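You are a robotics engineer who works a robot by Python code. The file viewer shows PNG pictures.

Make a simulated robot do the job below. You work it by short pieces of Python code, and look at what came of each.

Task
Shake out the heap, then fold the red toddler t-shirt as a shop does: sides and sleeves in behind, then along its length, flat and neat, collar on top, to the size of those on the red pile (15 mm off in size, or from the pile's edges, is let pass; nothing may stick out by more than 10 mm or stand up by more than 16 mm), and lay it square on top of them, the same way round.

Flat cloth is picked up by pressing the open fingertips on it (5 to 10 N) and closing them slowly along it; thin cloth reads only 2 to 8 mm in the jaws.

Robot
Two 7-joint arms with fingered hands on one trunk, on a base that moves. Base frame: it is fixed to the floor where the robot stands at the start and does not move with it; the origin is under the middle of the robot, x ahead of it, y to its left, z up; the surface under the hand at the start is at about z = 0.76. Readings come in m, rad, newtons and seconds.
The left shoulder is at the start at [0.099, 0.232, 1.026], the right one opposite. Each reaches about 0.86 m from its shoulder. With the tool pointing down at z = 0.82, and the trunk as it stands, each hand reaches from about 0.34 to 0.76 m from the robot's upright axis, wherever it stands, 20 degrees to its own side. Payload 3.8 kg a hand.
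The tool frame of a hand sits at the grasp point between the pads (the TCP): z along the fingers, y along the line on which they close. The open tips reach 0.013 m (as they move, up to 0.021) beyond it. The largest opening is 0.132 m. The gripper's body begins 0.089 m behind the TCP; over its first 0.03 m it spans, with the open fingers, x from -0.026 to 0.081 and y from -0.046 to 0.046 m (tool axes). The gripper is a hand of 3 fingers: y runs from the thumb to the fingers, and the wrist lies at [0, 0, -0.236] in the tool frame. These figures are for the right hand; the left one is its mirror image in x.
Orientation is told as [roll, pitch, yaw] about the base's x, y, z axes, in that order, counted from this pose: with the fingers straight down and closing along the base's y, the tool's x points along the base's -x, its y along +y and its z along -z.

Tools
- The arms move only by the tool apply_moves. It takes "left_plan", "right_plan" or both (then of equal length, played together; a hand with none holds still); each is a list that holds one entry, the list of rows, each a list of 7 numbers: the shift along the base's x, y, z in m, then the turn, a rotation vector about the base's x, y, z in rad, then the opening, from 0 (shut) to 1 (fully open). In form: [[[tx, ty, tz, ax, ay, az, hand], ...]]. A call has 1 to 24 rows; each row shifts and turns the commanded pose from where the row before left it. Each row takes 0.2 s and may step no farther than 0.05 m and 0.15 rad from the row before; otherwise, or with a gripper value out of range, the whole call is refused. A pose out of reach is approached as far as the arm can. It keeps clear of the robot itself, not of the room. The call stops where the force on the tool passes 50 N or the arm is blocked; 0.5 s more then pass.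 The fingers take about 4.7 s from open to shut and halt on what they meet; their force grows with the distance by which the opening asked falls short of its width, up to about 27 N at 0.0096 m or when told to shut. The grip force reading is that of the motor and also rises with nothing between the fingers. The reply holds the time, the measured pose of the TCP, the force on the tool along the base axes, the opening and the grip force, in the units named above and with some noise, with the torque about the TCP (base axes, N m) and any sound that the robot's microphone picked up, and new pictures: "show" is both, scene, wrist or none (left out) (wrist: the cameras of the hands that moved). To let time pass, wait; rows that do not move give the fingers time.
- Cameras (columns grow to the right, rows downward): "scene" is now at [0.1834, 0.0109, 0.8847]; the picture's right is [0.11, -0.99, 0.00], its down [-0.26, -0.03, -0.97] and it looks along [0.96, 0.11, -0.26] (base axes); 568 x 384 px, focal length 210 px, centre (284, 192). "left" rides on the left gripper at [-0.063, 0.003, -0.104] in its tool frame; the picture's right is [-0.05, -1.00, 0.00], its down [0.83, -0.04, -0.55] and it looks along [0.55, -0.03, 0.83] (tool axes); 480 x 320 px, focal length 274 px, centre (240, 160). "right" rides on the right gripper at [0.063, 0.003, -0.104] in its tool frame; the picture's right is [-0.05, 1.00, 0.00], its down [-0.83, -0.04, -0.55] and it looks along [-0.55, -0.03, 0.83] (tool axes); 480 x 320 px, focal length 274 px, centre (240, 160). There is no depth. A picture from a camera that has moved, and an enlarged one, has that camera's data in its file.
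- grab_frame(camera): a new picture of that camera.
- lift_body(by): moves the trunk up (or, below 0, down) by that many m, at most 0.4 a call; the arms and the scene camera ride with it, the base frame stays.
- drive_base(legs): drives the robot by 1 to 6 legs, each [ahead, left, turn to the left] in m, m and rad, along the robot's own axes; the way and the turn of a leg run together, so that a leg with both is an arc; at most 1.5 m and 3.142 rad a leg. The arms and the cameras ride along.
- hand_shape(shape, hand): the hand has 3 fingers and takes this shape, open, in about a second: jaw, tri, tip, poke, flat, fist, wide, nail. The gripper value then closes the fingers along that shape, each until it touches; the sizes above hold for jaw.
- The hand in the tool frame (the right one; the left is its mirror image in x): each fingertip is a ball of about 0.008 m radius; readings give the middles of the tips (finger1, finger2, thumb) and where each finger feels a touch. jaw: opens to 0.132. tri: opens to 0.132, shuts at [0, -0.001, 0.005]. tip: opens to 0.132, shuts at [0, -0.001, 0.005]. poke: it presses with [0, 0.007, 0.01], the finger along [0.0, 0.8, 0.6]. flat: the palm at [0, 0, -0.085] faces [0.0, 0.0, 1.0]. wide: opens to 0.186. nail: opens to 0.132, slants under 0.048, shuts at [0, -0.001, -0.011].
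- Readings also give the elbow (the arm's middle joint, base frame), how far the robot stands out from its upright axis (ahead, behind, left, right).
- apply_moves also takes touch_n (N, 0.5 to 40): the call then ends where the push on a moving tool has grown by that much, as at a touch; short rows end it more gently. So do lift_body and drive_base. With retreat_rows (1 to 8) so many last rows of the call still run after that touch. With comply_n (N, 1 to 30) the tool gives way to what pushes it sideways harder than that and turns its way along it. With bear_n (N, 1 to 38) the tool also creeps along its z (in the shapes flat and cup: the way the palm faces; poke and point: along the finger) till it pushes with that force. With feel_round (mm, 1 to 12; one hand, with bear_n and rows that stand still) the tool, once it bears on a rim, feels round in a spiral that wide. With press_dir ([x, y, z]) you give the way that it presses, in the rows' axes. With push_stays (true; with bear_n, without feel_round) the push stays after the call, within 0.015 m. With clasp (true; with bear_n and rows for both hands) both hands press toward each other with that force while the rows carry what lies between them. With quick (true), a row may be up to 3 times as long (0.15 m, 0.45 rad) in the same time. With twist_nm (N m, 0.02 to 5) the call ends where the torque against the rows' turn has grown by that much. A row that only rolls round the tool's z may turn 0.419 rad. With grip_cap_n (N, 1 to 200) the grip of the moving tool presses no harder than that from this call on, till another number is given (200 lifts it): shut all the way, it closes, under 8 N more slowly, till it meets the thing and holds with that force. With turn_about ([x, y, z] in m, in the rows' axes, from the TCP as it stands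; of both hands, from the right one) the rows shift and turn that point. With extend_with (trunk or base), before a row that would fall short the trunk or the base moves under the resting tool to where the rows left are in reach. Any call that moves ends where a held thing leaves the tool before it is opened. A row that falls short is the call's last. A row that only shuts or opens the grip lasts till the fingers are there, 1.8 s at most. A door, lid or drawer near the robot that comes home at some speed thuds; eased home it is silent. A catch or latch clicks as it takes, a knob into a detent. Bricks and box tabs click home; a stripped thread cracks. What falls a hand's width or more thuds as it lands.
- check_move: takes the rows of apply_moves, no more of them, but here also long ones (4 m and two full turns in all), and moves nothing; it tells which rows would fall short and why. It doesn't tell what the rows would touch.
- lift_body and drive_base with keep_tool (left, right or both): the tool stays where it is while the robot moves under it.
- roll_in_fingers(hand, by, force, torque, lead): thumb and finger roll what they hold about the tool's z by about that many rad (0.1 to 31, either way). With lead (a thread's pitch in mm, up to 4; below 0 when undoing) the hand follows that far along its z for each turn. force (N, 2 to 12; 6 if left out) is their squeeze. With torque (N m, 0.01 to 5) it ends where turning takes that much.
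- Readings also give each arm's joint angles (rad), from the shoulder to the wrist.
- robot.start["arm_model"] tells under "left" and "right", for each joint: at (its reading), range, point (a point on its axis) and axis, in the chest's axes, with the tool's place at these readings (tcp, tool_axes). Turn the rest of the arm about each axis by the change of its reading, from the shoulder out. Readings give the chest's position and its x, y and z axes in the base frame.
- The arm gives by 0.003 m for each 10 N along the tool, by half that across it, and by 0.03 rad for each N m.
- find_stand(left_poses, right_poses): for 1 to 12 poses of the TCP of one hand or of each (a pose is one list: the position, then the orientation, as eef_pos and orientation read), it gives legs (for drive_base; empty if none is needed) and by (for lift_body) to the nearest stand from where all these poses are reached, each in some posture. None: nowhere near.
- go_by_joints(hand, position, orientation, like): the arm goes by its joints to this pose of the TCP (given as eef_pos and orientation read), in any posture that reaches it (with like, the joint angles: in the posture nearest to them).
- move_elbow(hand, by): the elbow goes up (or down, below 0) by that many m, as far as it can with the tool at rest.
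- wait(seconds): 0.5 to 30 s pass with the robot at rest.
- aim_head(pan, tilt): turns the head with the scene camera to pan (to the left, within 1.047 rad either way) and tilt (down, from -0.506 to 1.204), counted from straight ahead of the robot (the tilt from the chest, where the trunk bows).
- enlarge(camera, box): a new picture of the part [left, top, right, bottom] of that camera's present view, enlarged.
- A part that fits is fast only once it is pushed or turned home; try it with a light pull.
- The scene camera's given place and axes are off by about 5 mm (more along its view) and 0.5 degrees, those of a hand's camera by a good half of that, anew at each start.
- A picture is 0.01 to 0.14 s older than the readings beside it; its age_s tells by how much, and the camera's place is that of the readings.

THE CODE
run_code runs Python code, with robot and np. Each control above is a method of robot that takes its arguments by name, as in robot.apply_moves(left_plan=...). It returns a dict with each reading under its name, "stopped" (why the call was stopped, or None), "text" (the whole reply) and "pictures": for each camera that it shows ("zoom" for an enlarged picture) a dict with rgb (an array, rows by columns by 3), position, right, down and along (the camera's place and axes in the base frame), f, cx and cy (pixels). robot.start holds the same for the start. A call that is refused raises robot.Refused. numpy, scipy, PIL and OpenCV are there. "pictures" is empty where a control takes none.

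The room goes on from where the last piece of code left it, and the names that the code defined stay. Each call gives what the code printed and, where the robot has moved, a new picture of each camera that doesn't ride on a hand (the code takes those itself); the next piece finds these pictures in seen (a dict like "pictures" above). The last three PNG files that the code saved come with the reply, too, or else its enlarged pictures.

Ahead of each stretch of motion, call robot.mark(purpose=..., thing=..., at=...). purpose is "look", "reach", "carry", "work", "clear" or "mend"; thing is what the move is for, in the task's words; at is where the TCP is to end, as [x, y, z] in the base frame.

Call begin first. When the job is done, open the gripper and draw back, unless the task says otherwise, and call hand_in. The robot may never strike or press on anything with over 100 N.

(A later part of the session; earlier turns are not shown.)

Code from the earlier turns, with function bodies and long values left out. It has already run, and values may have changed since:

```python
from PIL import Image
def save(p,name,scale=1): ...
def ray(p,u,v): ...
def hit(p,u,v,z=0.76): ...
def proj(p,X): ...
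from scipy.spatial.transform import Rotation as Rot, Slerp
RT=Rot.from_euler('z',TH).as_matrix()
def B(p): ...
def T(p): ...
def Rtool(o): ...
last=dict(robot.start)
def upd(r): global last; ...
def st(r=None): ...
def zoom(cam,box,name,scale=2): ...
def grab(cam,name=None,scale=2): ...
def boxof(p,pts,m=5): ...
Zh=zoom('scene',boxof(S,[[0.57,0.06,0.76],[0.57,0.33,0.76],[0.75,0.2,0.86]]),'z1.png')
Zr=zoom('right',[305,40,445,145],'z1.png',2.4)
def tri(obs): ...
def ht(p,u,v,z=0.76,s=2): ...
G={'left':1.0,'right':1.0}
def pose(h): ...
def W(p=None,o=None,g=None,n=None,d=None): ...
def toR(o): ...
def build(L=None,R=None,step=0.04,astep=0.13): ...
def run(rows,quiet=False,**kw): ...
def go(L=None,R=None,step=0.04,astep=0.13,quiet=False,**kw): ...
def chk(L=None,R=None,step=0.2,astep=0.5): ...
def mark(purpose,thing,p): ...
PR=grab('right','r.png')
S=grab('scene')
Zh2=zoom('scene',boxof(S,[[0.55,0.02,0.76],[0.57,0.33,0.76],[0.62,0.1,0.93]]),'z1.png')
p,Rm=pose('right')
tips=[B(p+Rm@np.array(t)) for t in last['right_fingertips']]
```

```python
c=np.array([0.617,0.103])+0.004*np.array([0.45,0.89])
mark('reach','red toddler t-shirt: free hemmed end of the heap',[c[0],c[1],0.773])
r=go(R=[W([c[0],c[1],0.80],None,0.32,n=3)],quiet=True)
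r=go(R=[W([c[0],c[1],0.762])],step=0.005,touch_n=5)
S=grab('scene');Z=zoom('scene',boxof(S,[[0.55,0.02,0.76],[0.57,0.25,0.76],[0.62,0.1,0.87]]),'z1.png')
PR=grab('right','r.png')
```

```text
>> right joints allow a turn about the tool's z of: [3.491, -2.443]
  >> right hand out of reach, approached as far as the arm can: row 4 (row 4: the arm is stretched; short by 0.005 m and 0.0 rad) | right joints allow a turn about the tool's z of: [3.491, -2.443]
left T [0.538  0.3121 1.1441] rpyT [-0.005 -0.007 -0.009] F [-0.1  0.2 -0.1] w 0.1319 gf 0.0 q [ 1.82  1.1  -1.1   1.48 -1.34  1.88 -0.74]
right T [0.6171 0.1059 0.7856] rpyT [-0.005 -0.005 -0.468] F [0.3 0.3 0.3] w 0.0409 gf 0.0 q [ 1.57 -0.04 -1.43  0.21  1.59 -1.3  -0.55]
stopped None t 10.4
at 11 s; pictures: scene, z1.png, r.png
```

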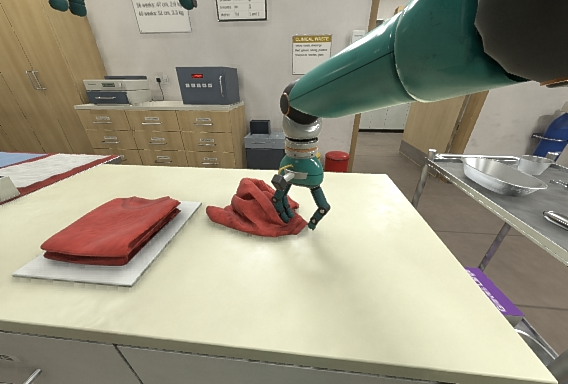

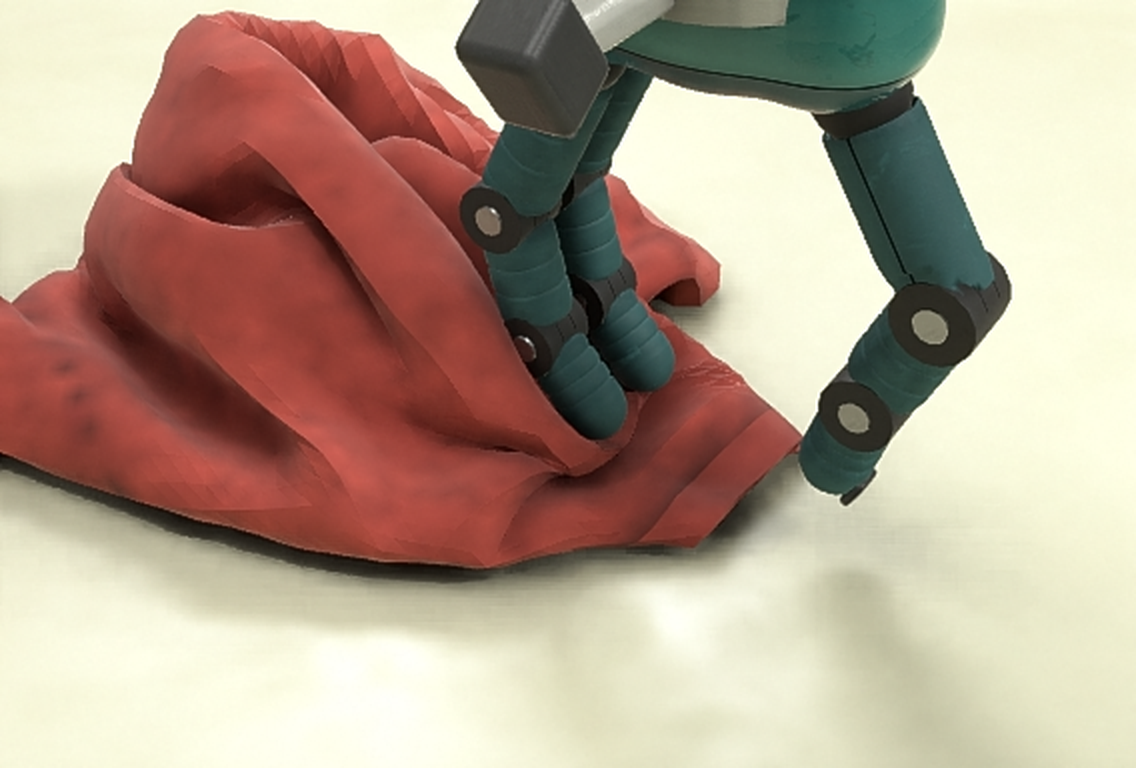

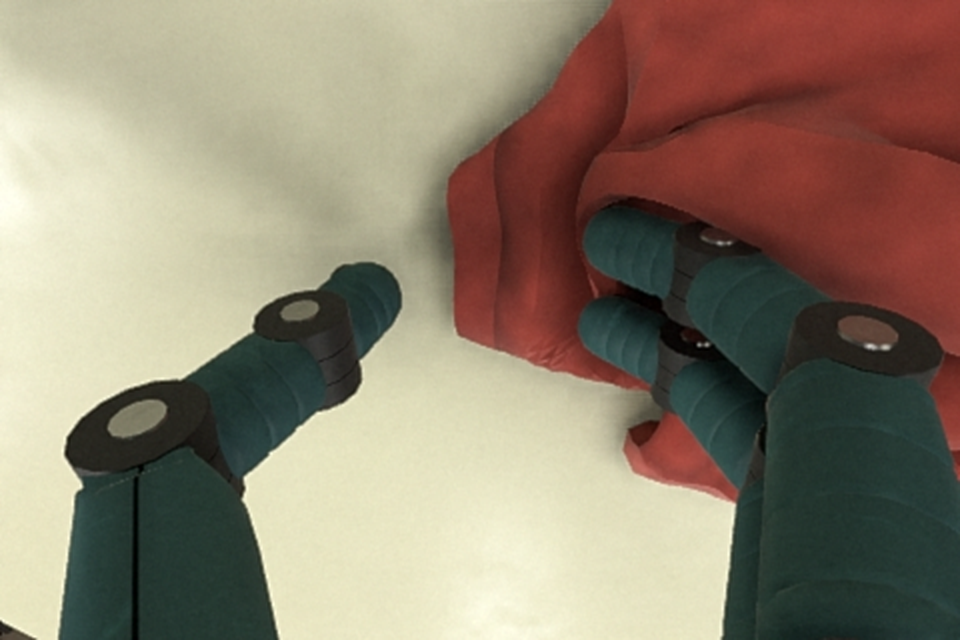

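```python
r=upd(robot.lift_body(by=-0.06,keep_tool='right'));st();print(last['chest position'],last['chest axes'])
r=go(R=[W([c[0]-0.002,c[1]-0.004,0.762])],step=0.005,touch_n=4)
S=grab('scene');print(T(S['position']));Z=zoom('scene',boxof(S,[[0.55,0.02,0.76],[0.57,0.25,0.76],[0.62,0.1,0.87]]),'z1.png')
PR=grab('right','r.png')
```

```text
left T [0.538  0.3116 1.085 ] rpyT [-0.007 -0.012 -0.007] F [-0.3 -0.1  0.2] w 0.1319 gf 0.0 q [ 1.9   1.18 -0.86  1.65 -1.36  2.01 -0.59]
right T [0.6175 0.1061 0.7875] rpyT [ 0.    -0.007 -0.468] F [ 0.1 -0.1  0.1] w 0.0409 gf 0.1 q [ 1.86  0.4  -1.48  1.02  1.59 -1.36 -0.09]
stopped None t 12.8
[0.0845, 0.0736, 1.112] [[0.9075, -0.1773, -0.3808], [0.1918, 0.9814, 0.0], [0.3737, -0.073, 0.9247]]
  >> right joints allow a turn about the tool's z of: [2.967, -2.793] | stopped in row 4 (right hand): the force on the tool changed by as much as was asked; the commanded pose now lies on the row's line, as far along as the tool got
left T [0.5377 0.3117 1.0844] rpyT [-0.007 -0.011 -0.009] F [-0.4  0.1 -0.2] w 0.1319 gf 0.0 q [ 1.9   1.18 -0.86  1.65 -1.36  2.01 -0.59]
right T [0.6167 0.1053 0.78  ] rpyT [ 0.    -0.005 -0.468] F [-0.   0.2  1.5] w 0.0418 gf 0.0 q [ 1.84  0.4  -1.48  1.01  1.58 -1.35 -0.1 ]
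stopped stopped in row 4 (right hand): the force on the tool changed by as much as was asked; the commanded pose now lies on the row's line, as far along as the tool got t 14.0
[0.2331 0.0972 0.9709]
at 14 s; pictures: scene, z1.png, r.png
```

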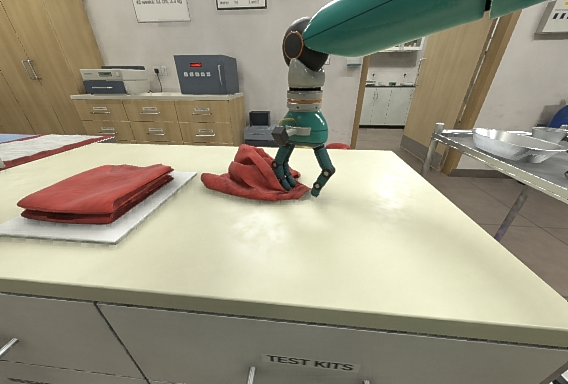

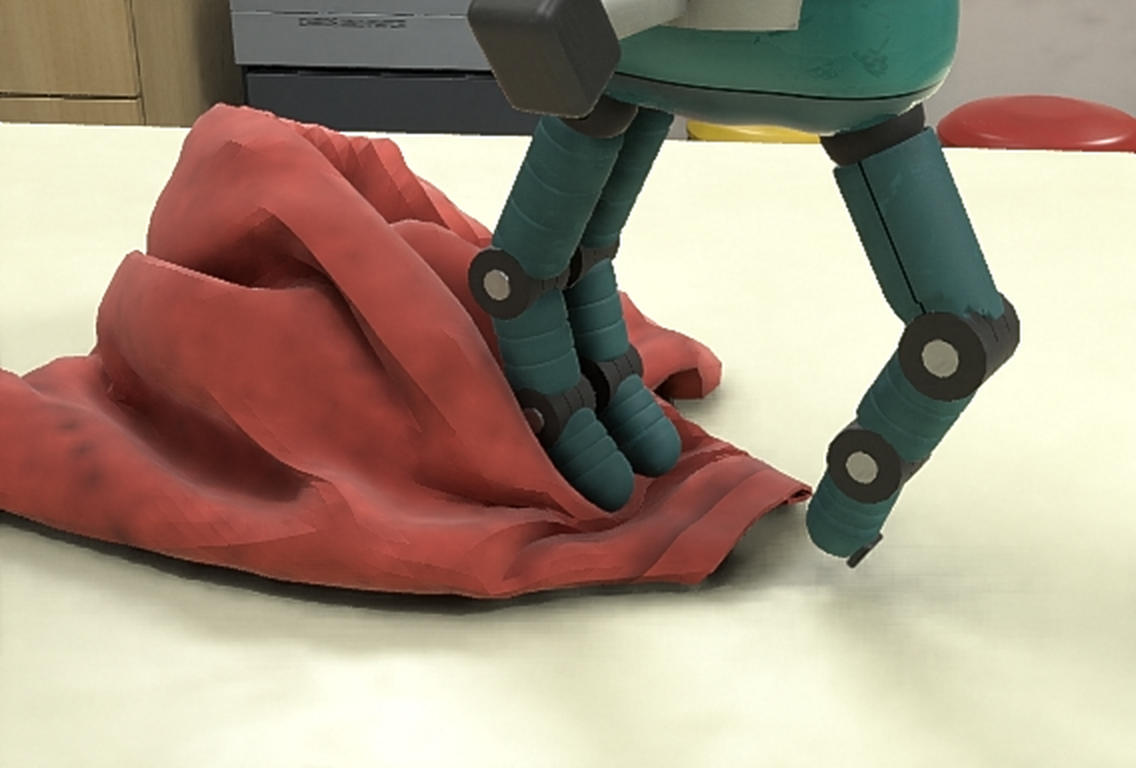

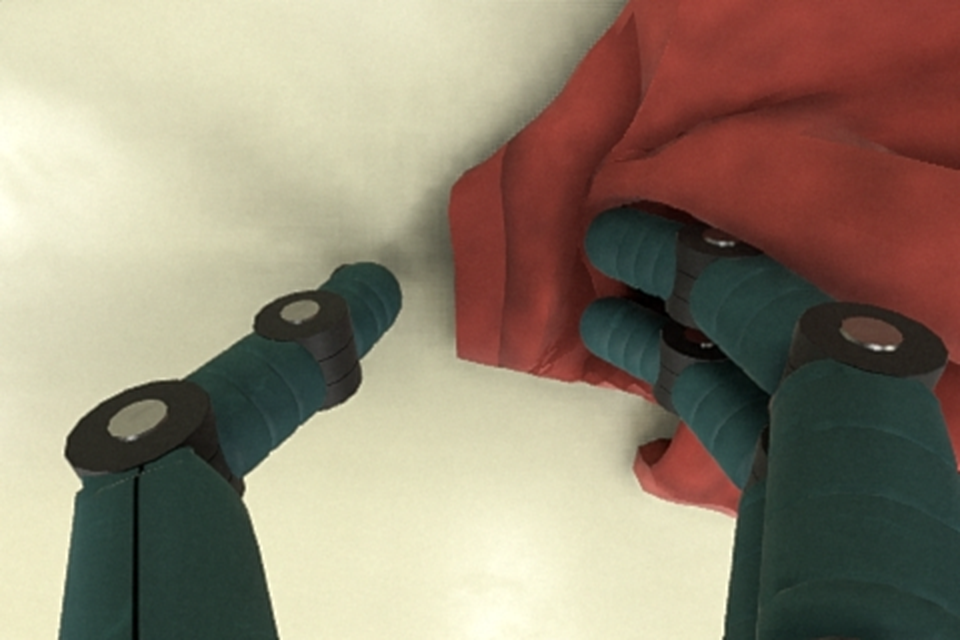

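```python
def still(gs): return [[0.,0,0,0,0,0,float(g)] for g in gs]
mark('work','red toddler t-shirt: pinch the hemmed end',[c[0],c[1],0.775])
r=run({'right':still([0.32,0.32,0.0,0.0])},bear_n=6)
print(r['text'])
S=grab('scene');Z=zoom('scene',boxof(S,[[0.55,0.02,0.76],[0.57,0.25,0.76],[0.62,0.1,0.87]]),'z1.png')
PR=grab('right','r.png')
```

```text
>> right joints allow a turn about the tool's z of: [2.967, -2.793]
left T [0.5378 0.3117 1.0844] rpyT [-0.007 -0.011 -0.009] F [-0.2  0.2  0.1] w 0.1319 gf 0.1 q [ 1.9   1.18 -0.86  1.65 -1.36  2.01 -0.59]
right T [0.6174 0.1056 0.7777] rpyT [ 0.    -0.007 -0.468] F [0.2 0.4 4.2] w 0.0 gf 26.9 q [ 1.84  0.39 -1.48  1.    1.58 -1.35 -0.1 ]
stopped None t 17.3
t: 17.3
left_eef_pos: [0.587, 0.2045, 1.0844]
left_orientation: [-0.007, -0.011, -0.199]
left_contact_force: [-0.2, 0.2, 0.1]
left_mean force: [-0.23, 0.25, 0.01]
left_wrist_torque: [-0.03, -0.04, 0.0]
left_gripper_width: 0.1319
left_gripper_force: 0.1
left_shape: jaw
left_fingertips: [[-0.0124, 0.0742, 0.0048], [0.0124, 0.0748, 0.0052], [-0.0005, -0.0749, 0.0036]]
left_joint angles: [1.899, 1.178, -0.864, 1.648, -1.358, 2.007, -0.593]
left_elbow: [0.457, 0.441, 1.1861]
right_eef_pos: [0.6262, -0.0129, 0.7777]
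right_orientation: [0.0, -0.007, -0.658]
right_contact_force: [0.3, 0.3, 4.2]
right_mean force: [0.81, 1.04, 4.92]
right_wrist_torque: [-0.02, 0.02, 0.01]
right_gripper_width: 0.0
right_gripper_force: 26.9
right_shape: jaw
right_fingertips: [[0.0121, 0.003, 0.0031], [-0.0117, 0.0023, 0.0022], [0.0001, 0.0053, 0.0009]]
right_joint angles: [1.841, 0.391, -1.48, 1.004, 1.581, -1.346, -0.099]
right_elbow: [0.404, -0.202, 1.08]
right joints allow a turn about the tool's z of: [2.967, -2.793]
trunk travel left (down, up): [-0.41, 0.071]
robot x, y, heading: [0.0533, 0.0769, -0.194]
stands out: [0.63, 0.28, 0.51, 0.3]
chest position: [0.0843, 0.0737, 1.112]
chest axes: [[0.9076, -0.1774, -0.3805], [0.1918, 0.9814, 0.0], [0.3735, -0.0729, 0.9248]]
head pan, tilt: [0.099, 0.499]
at 17 s; pictures: scene, z1.png, r.png
```

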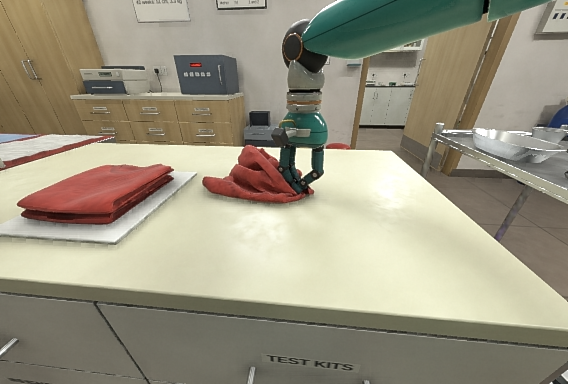

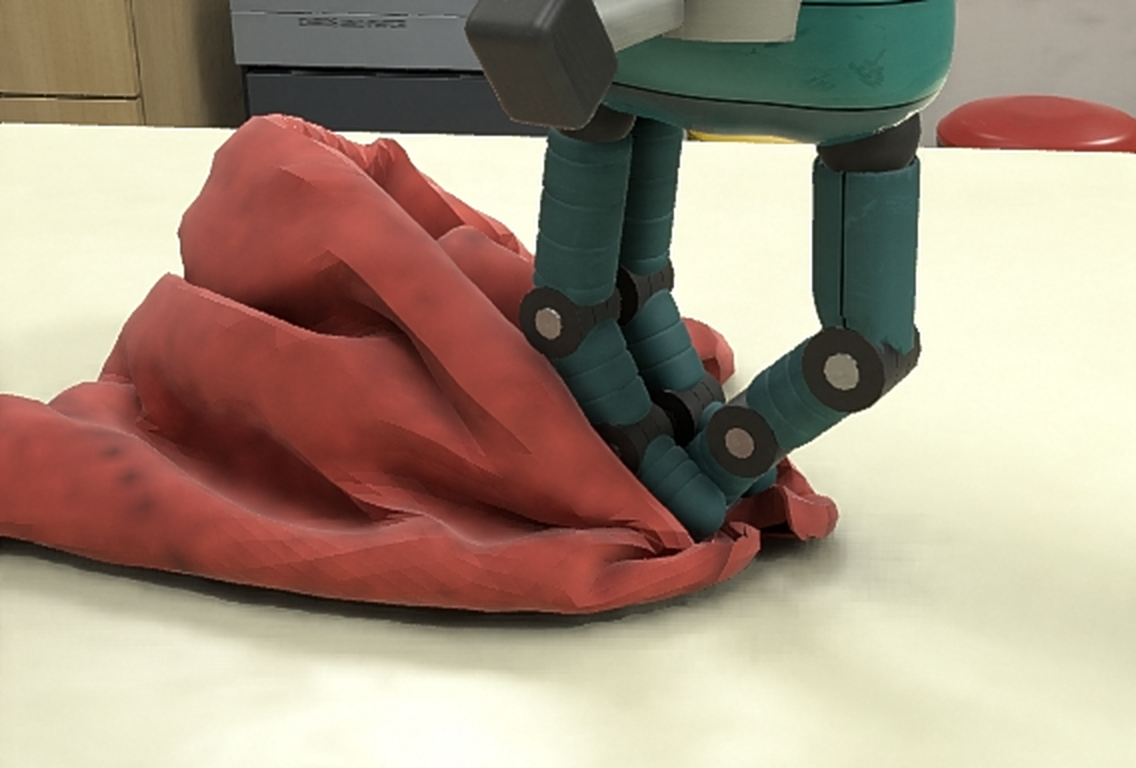

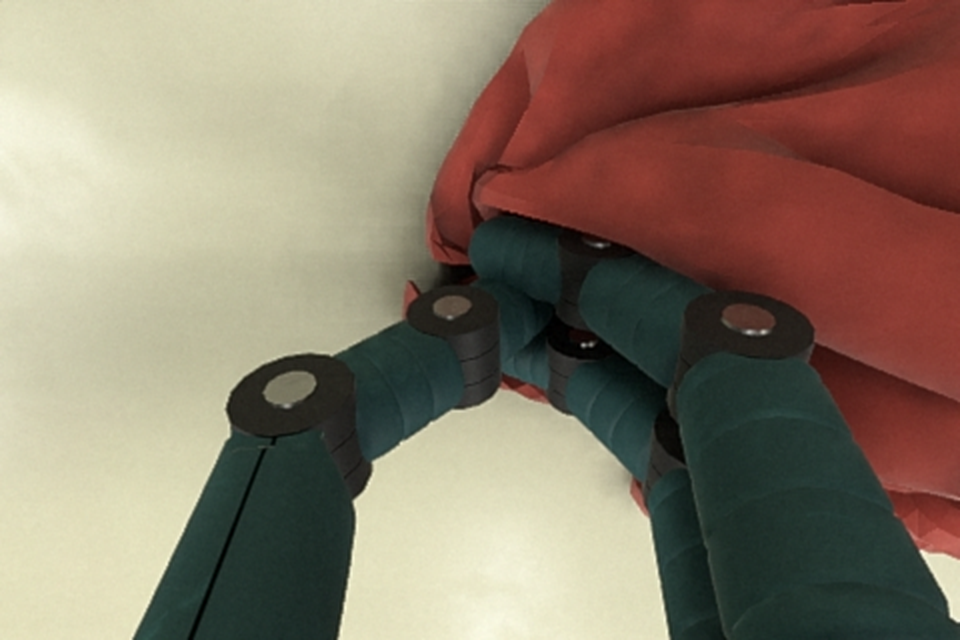

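```python
mark('carry','red toddler t-shirt: lift it out of the heap',[0.61,0.10,0.83])
r=go(R=[W([0.612,0.102,0.83])],step=0.015)
S=grab('scene');Z=zoom('scene',boxof(S,[[0.55,0.02,0.76],[0.57,0.25,0.76],[0.62,0.1,0.89]]),'z1.png')
PR=grab('right','r.png')
```

```text
>> right joints allow a turn about the tool's z of: [2.967, -2.793]
left T [0.5379 0.3117 1.0845] rpyT [-0.007 -0.011 -0.007] F [-0.3  0.3  0. ] w 0.1319 gf 0.0 q [ 1.9   1.18 -0.86  1.65 -1.36  2.01 -0.59]
right T [0.6115 0.1017 0.8282] rpyT [-0.005  0.    -0.468] F [ 0.2  0.  -0.2] w 0.0 gf 27.2 q [ 1.9   0.46 -1.43  1.1   1.61 -1.43 -0.06]
stopped None t 18.6
at 19 s; pictures: scene, z1.png, r.png
```

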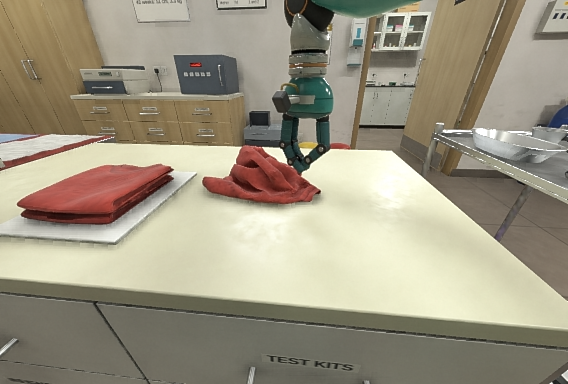

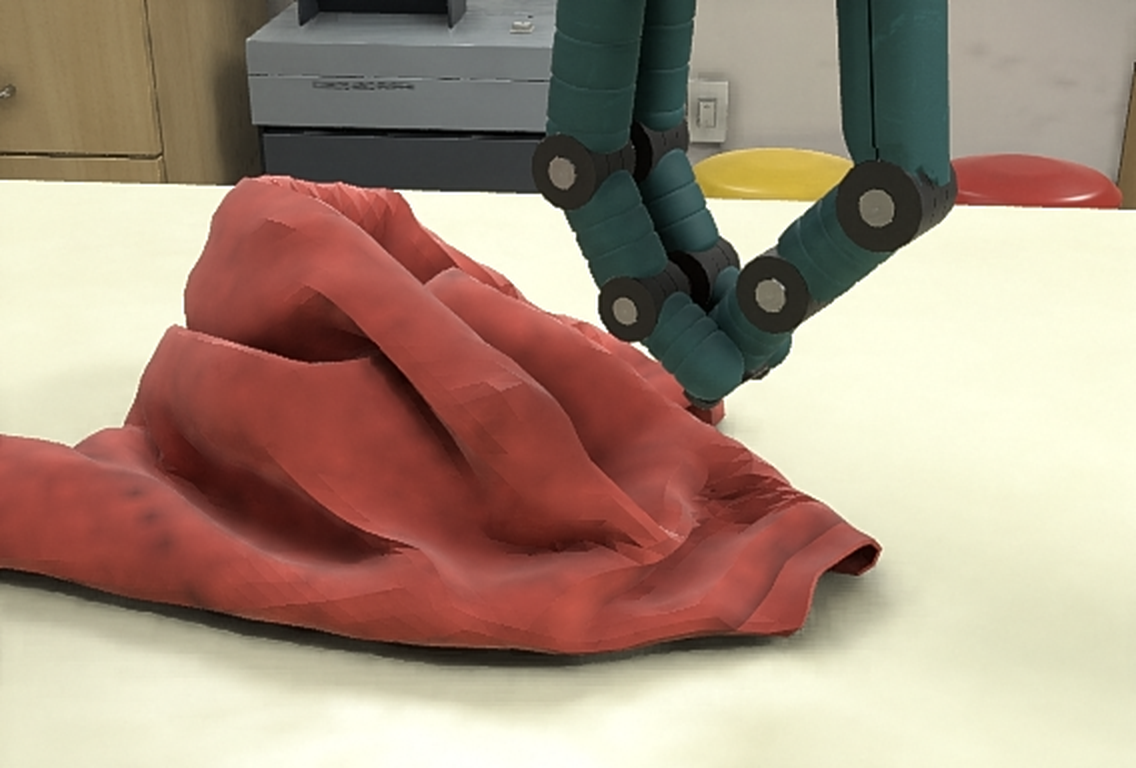

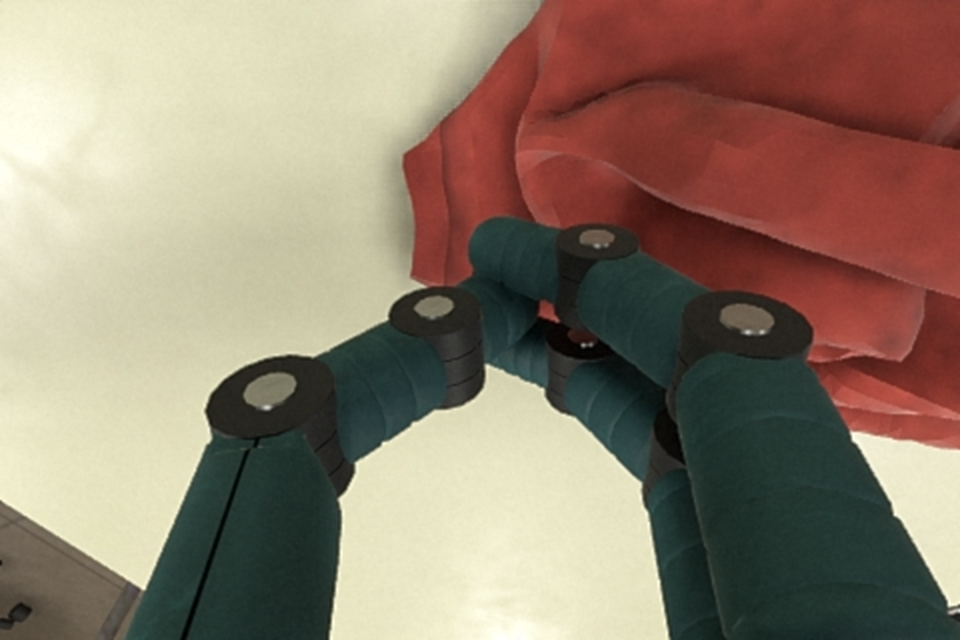

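```python
print(tri([(PR,403/2,155/2),(Z,800/2,632/2)]),tri([(PR,412/2,278/2),(Z,880/2,548/2)]))
print(ht(PR,403,155,0.765),ht(PR,412,278,0.772), ht(PR,517,150,0.785))
Zc=zoom('right',[170,20,320,150],'z1.png',2)
Z2=zoom('scene',[295,175,330,210],'z2.png',2)
```

```text
(array([0.5918, 0.0802, 0.7554]), array([0.0032, 0.0032])) (array([0.63  , 0.0588, 0.7587]), array([0.0031, 0.0031]))
[0.5893 0.0862 0.765 ] [0.6235 0.0676 0.772 ] [0.5994 0.1189 0.785 ]
at 19 s; pictures: z1.png, z2.png
```

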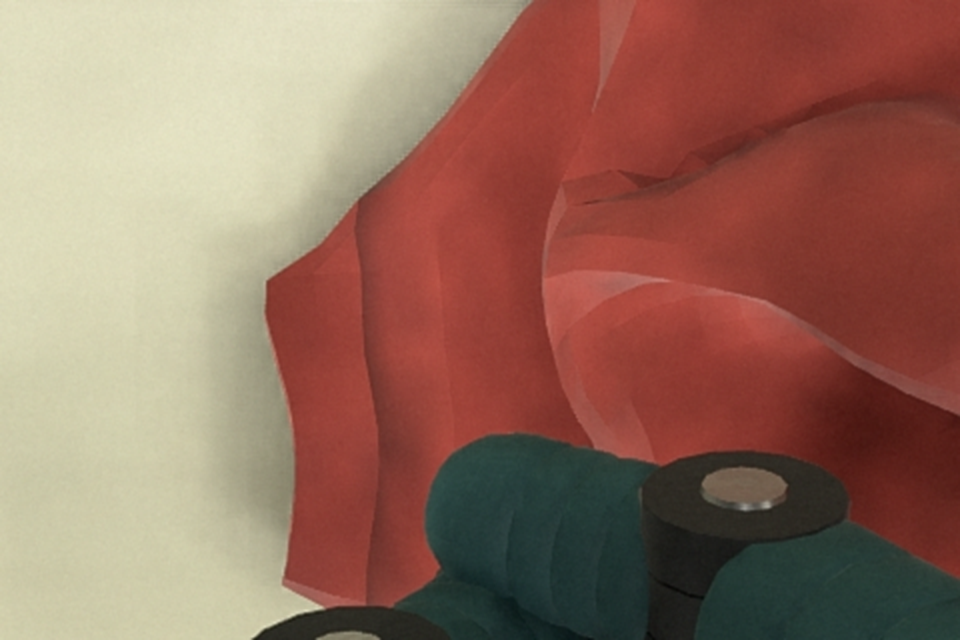

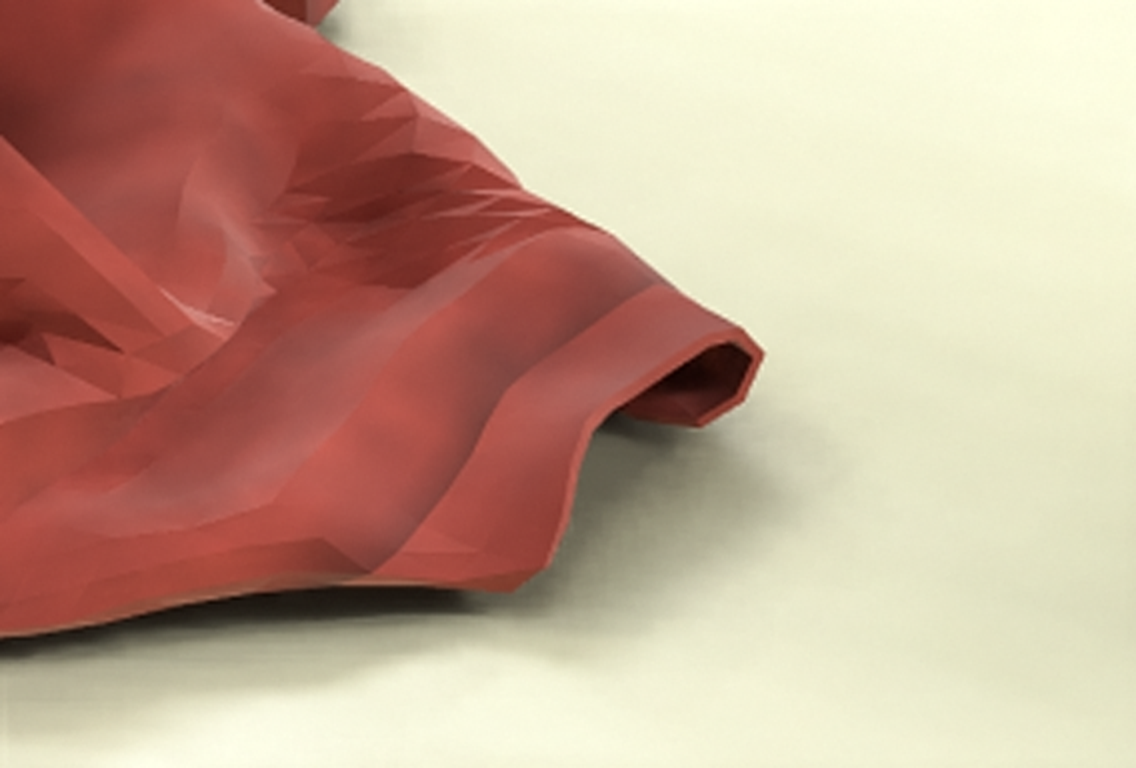

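```python
c=np.array([0.616,0.091])
mark('mend','red toddler t-shirt: grip the hemmed end anew',[c[0],c[1],0.773])
r=go(R=[W([c[0]-0.003,c[1]-0.006,0.825],[0,0,1.09],0.33),W([c[0],c[1],0.795],n=2)])
S=grab('scene');Z=zoom('scene',boxof(S,[[0.55,0.02,0.76],[0.57,0.25,0.76],[0.62,0.1,0.87]]),'z1.png')
PR=grab('right','r.png')
```

```text
>> right joints allow a turn about the tool's z of: [4.538, -1.222]
left T [0.5379 0.3117 1.0844] rpyT [-0.007 -0.011 -0.009] F [-0.4  0.2 -0.4] w 0.1319 gf 0.0 q [ 1.9   1.18 -0.86  1.65 -1.36  2.   -0.59]
right T [0.6158 0.091  0.7941] rpyT [-0.003 -0.004  1.089] F [-0.   0.1  0. ] w 0.0451 gf 0.0 q [ 1.84  0.46 -1.44  1.09  1.57 -1.38 -1.64]
stopped None t 22.3
at 22 s; pictures: scene, z1.png, r.png
```

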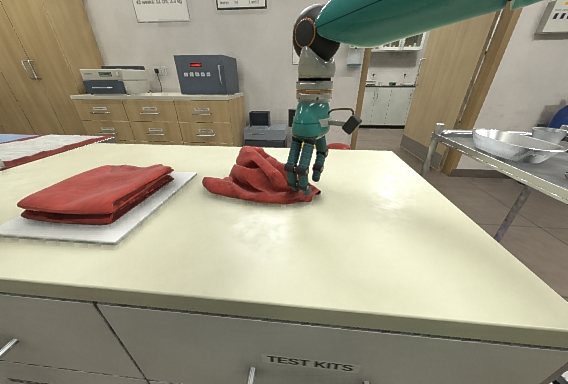

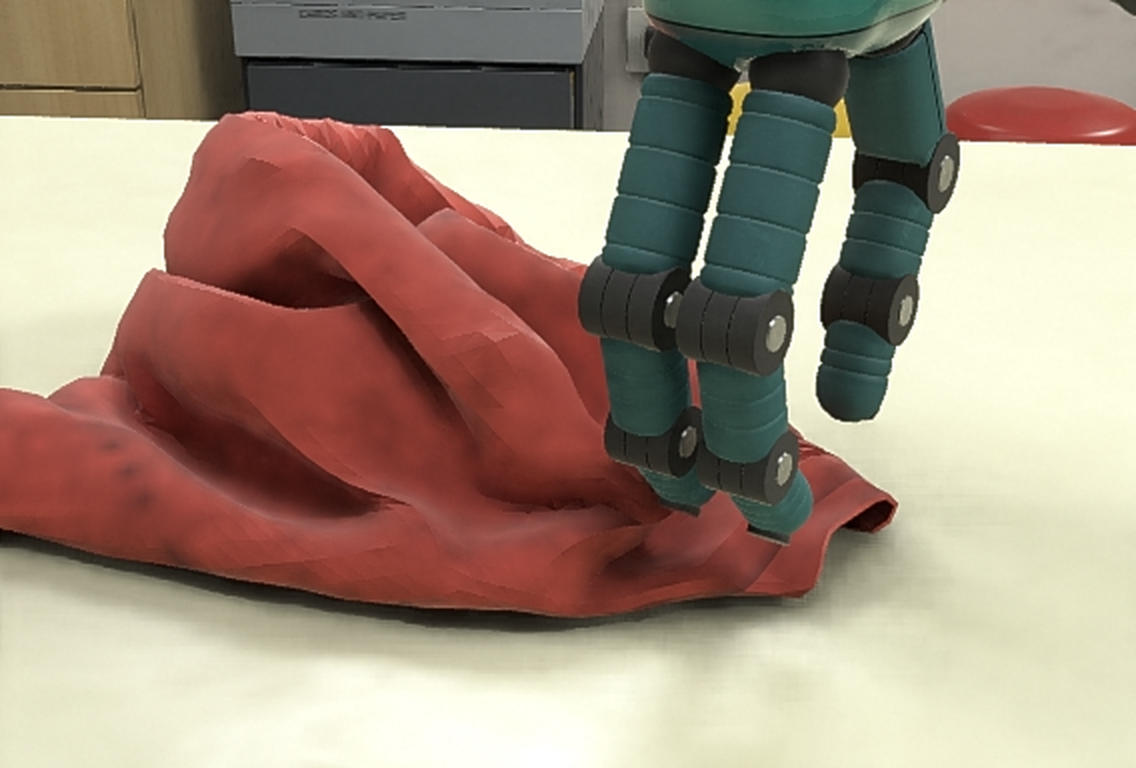

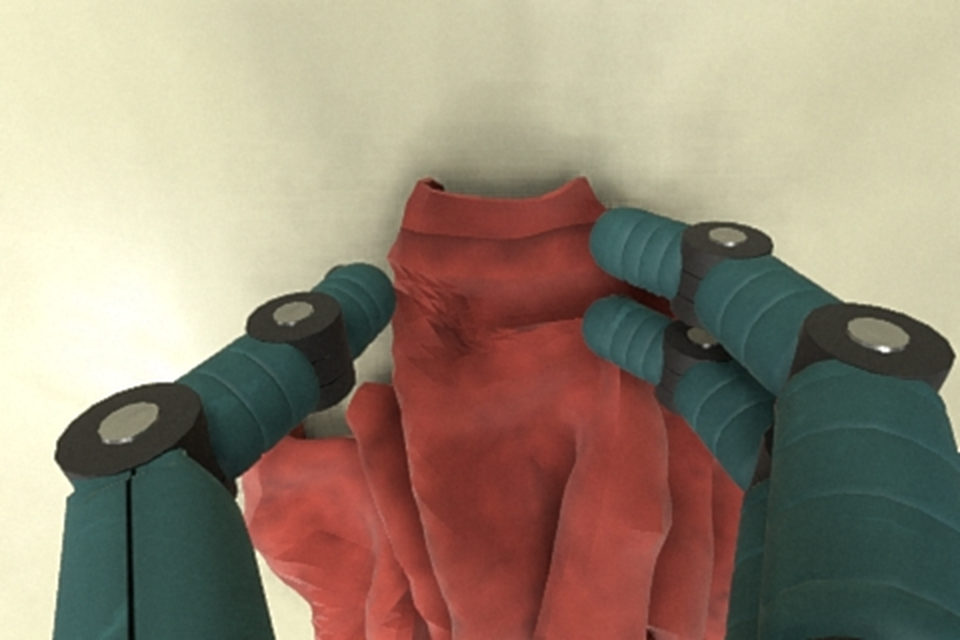

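```python
r=go(R=[W([c[0],c[1],0.764])],step=0.006,touch_n=4)
r=run({'right':still([0.33]*3+[0.25,0.18,0.1,0.0,0.0])},bear_n=7)
print(last['right_fingertips'])
S=grab('scene');Z=zoom('scene',boxof(S,[[0.55,0.02,0.76],[0.57,0.25,0.76],[0.62,0.1,0.87]]),'z1.png')
PR=grab('right','r.png')
```

```text
>> right joints allow a turn about the tool's z of: [4.538, -1.222] | stopped in row 5 (right hand): the force on the tool changed by as much as was asked; the commanded pose now lies on the row's line, as far along as the tool got
left T [0.5377 0.3117 1.0843] rpyT [-0.007 -0.011 -0.007] F [-0.2  0.2  0. ] w 0.1319 gf 0.2 q [ 1.9   1.18 -0.86  1.65 -1.36  2.   -0.6 ]
right T [0.6157 0.0908 0.7778] rpyT [ 0.    -0.007  1.089] F [ 0.3 -0.3  1.9] w 0.0447 gf 0.0 q [ 1.81  0.44 -1.44  1.06  1.55 -1.35 -1.65]
stopped stopped in row 5 (right hand): the force on the tool changed by as much as was asked; the commanded pose now lies on the row's line, as far along as the tool got t 23.9
  >> right joints allow a turn about the tool's z of: [4.712, -1.222]
left T [0.5374 0.3117 1.0846] rpyT [-0.007 -0.011 -0.007] F [-0.2  0.5 -0.3] w 0.1319 gf 0.1 q [ 1.9   1.18 -0.86  1.65 -1.36  2.   -0.6 ]
right T [0.6161 0.0916 0.7739] rpyT [-0.004 -0.009  1.089] F [-1.4  0.9  6.4] w 0.0078 gf 26.9 q [ 1.8   0.44 -1.44  1.06  1.54 -1.35 -1.65]
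stopped None t 27.0
[[0.0126, 0.0056, 0.0028], [-0.0117, 0.0071, 0.0025], [0.0004, -0.0071, 0.0013]]
at 27 s; pictures: scene, z1.png, r.png
```

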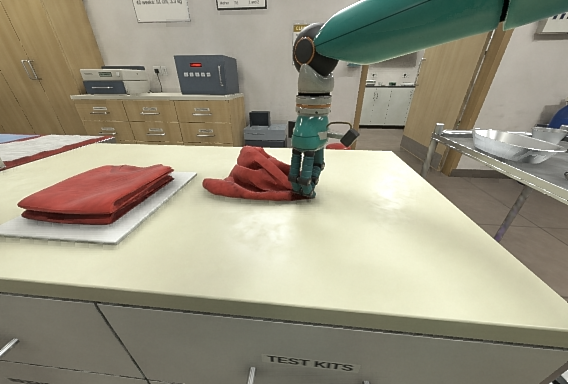

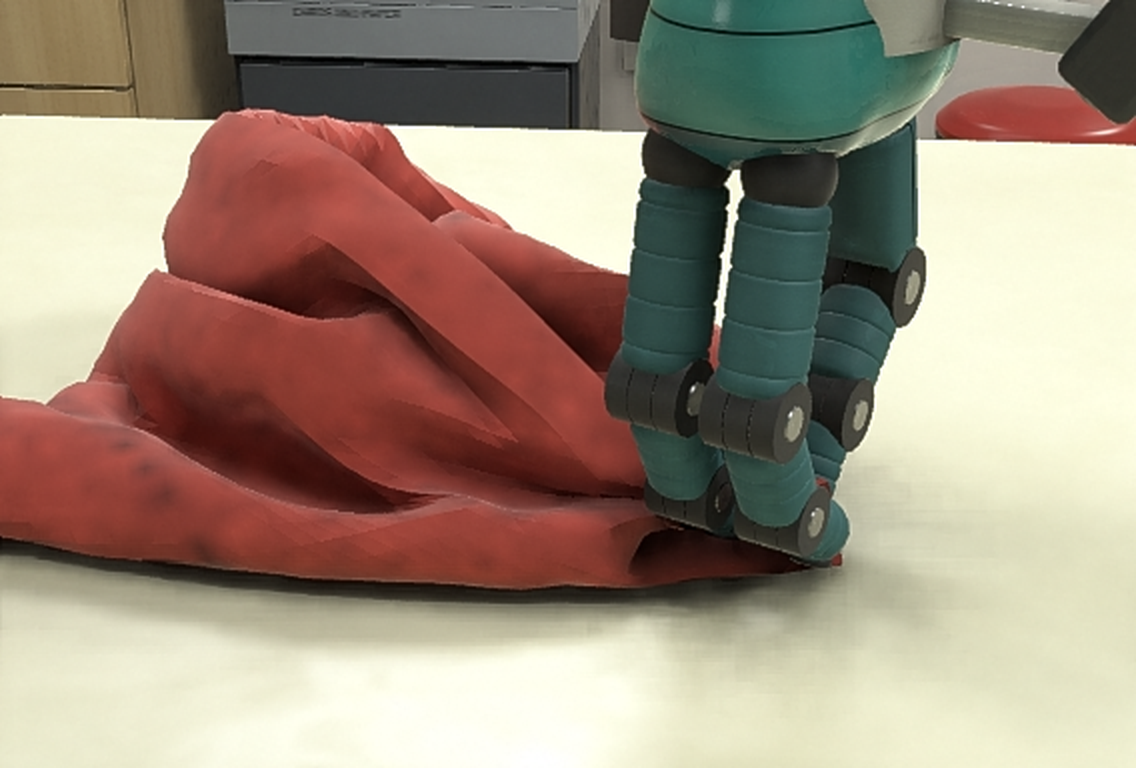

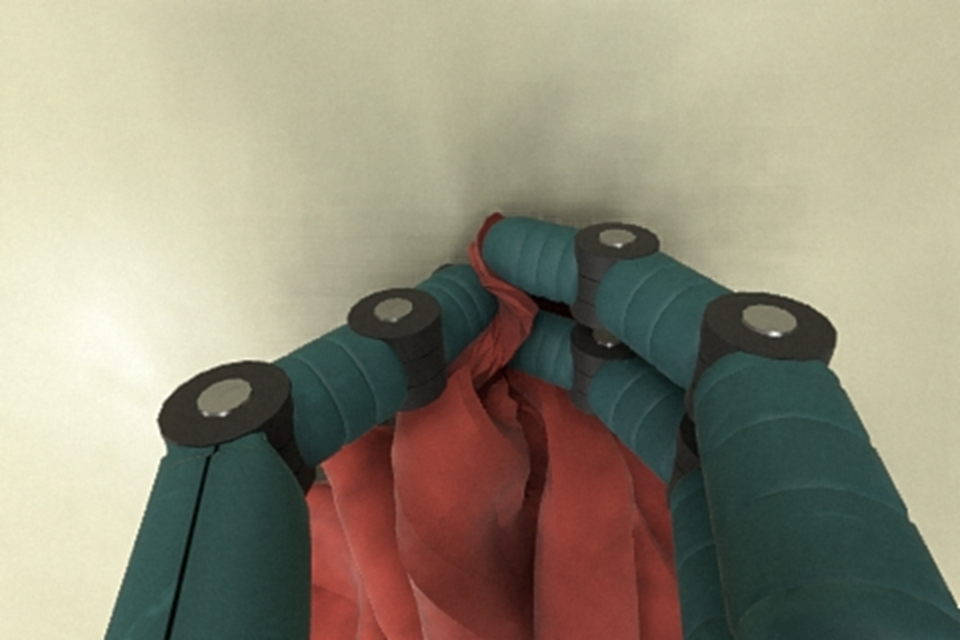

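```python
def tilt(yaw,fwd=0,left=0):
    # tool yawed, then leaned so that the fingers point forward by fwd and to the left by left
    return Rot.from_rotvec([left,-fwd,0]).as_matrix()@Rtool([0,0,yaw])
for o in [tilt(1.09),tilt(1.09,0.6,0.4),tilt(0.6,0.8,0.5),tilt(1.09,0.9,0.6)]:
    chk(R=[W([0.62,0.12,0.95]),W([0.60,0.09,1.32],o)],step=0.1,astep=0.3);print()
```

```text
right hand would fall short: row 5, 6 (row 5: joint 6 at its end (1 is at the shoulder); short by 0.041 m and 0.0 rad; no clear posture reaches the last pose from here; it does with the base 0.2 m ahead and 0.0 to the left; it does with the tool turned by [0.052, -0.524, 0.0] rad about the base axes; with extend_with the robot looks for a place from which the rows are in reach)
right fingertips at the last pose, as now bent (base frame): [[0.594, -0.031, 1.313], [0.608, -0.012, 1.313], [0.612, -0.03, 1.315]]

every row is in reach
right fingertips at the last pose, as now bent (base frame): [[0.599, -0.029, 1.305], [0.609, -0.012, 1.319], [0.612, -0.03, 1.318]]

every row is in reach
right fingertips at the last pose, as now bent (base frame): [[0.6, -0.022, 1.305], [0.612, -0.015, 1.324], [0.61, -0.032, 1.316]]

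every row is in reach
right fingertips at the last pose, as now bent (base frame): [[0.603, -0.028, 1.303], [0.607, -0.012, 1.321], [0.611, -0.03, 1.319]]
at 27 s; pictures: scene
```

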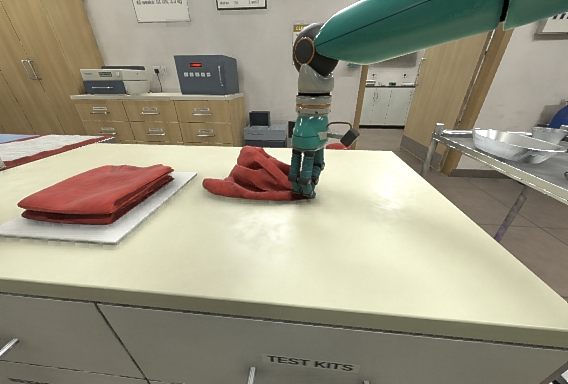

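```python
mark('carry','red toddler t-shirt: lift it out of the heap to hang free',[0.60,0.07,1.32])
r=go(R=[W([0.618,0.10,0.83],n=3),W([0.62,0.12,0.95]),W([0.60,0.07,1.32],tilt(0.8,0.7,0.4))],step=0.035)
r=upd(robot.aim_head(pan=0.0,tilt=-0.08));S=r['pictures']['scene']
Z=zoom('scene',[160,10,420,340],'z1.png',2.5);print(Z['rgb'].shape)
```

```text
>> right joints allow a turn about the tool's z of: [4.189, -1.745]
left T [0.5379 0.3117 1.0835] rpyT [-0.005 -0.009 -0.007] F [-0.5  0.1  0.2] w 0.1319 gf 0.1 q [ 1.9   1.18 -0.86  1.65 -1.36  2.01 -0.59]
right T [0.6009 0.0689 1.3162] rpyT [-0.276 -0.761  0.907] F [ 0.2 -0.1 -0.4] w 0.0061 gf 27.4 q [ 2.45  0.94 -1.04  1.44  1.6  -1.5  -1.21]
stopped None t 31.1
(384, 568, 3)
at 33 s; pictures: scene, z1.png
```

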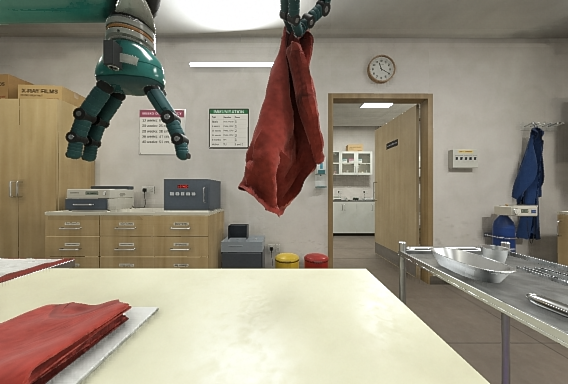

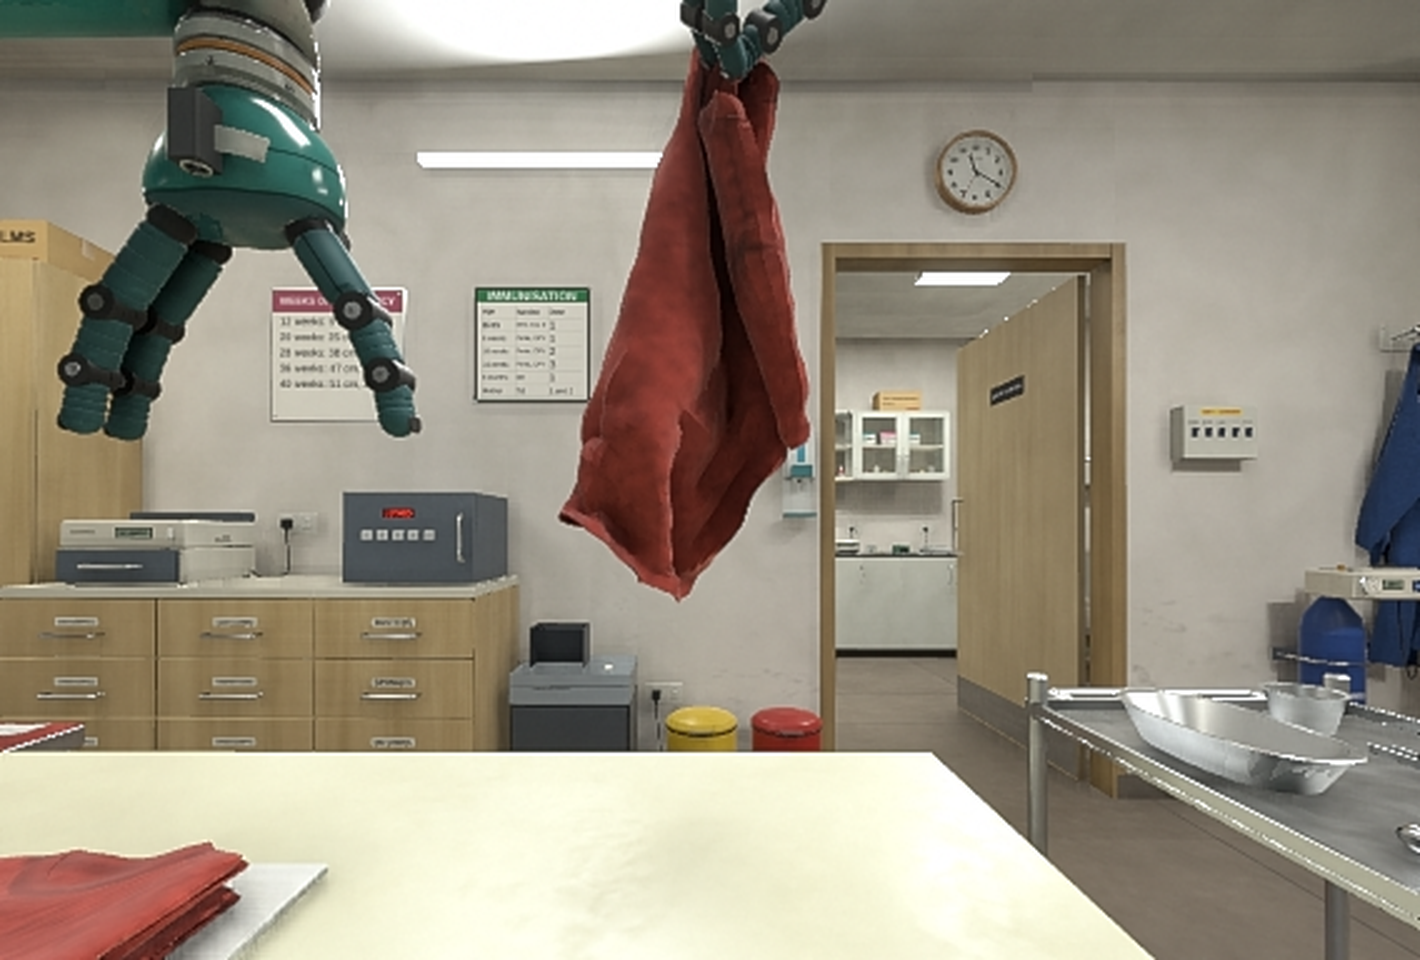

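```python
def bright(name,gam=0.65):
    im=np.array(Image.open(name)).astype(float)/255;Image.fromarray((im**gam*255).astype(np.uint8)).save(name)
Za=zoom('scene',[235,15,345,95],'z1.png',2);bright('z1.png')
Zb=zoom('scene',[220,120,360,225],'z2.png',2);bright('z2.png')
PR=grab('right','r.png');bright('r.png')
```

```text
at 33 s; pictures: z1.png, z2.png, r.png
```

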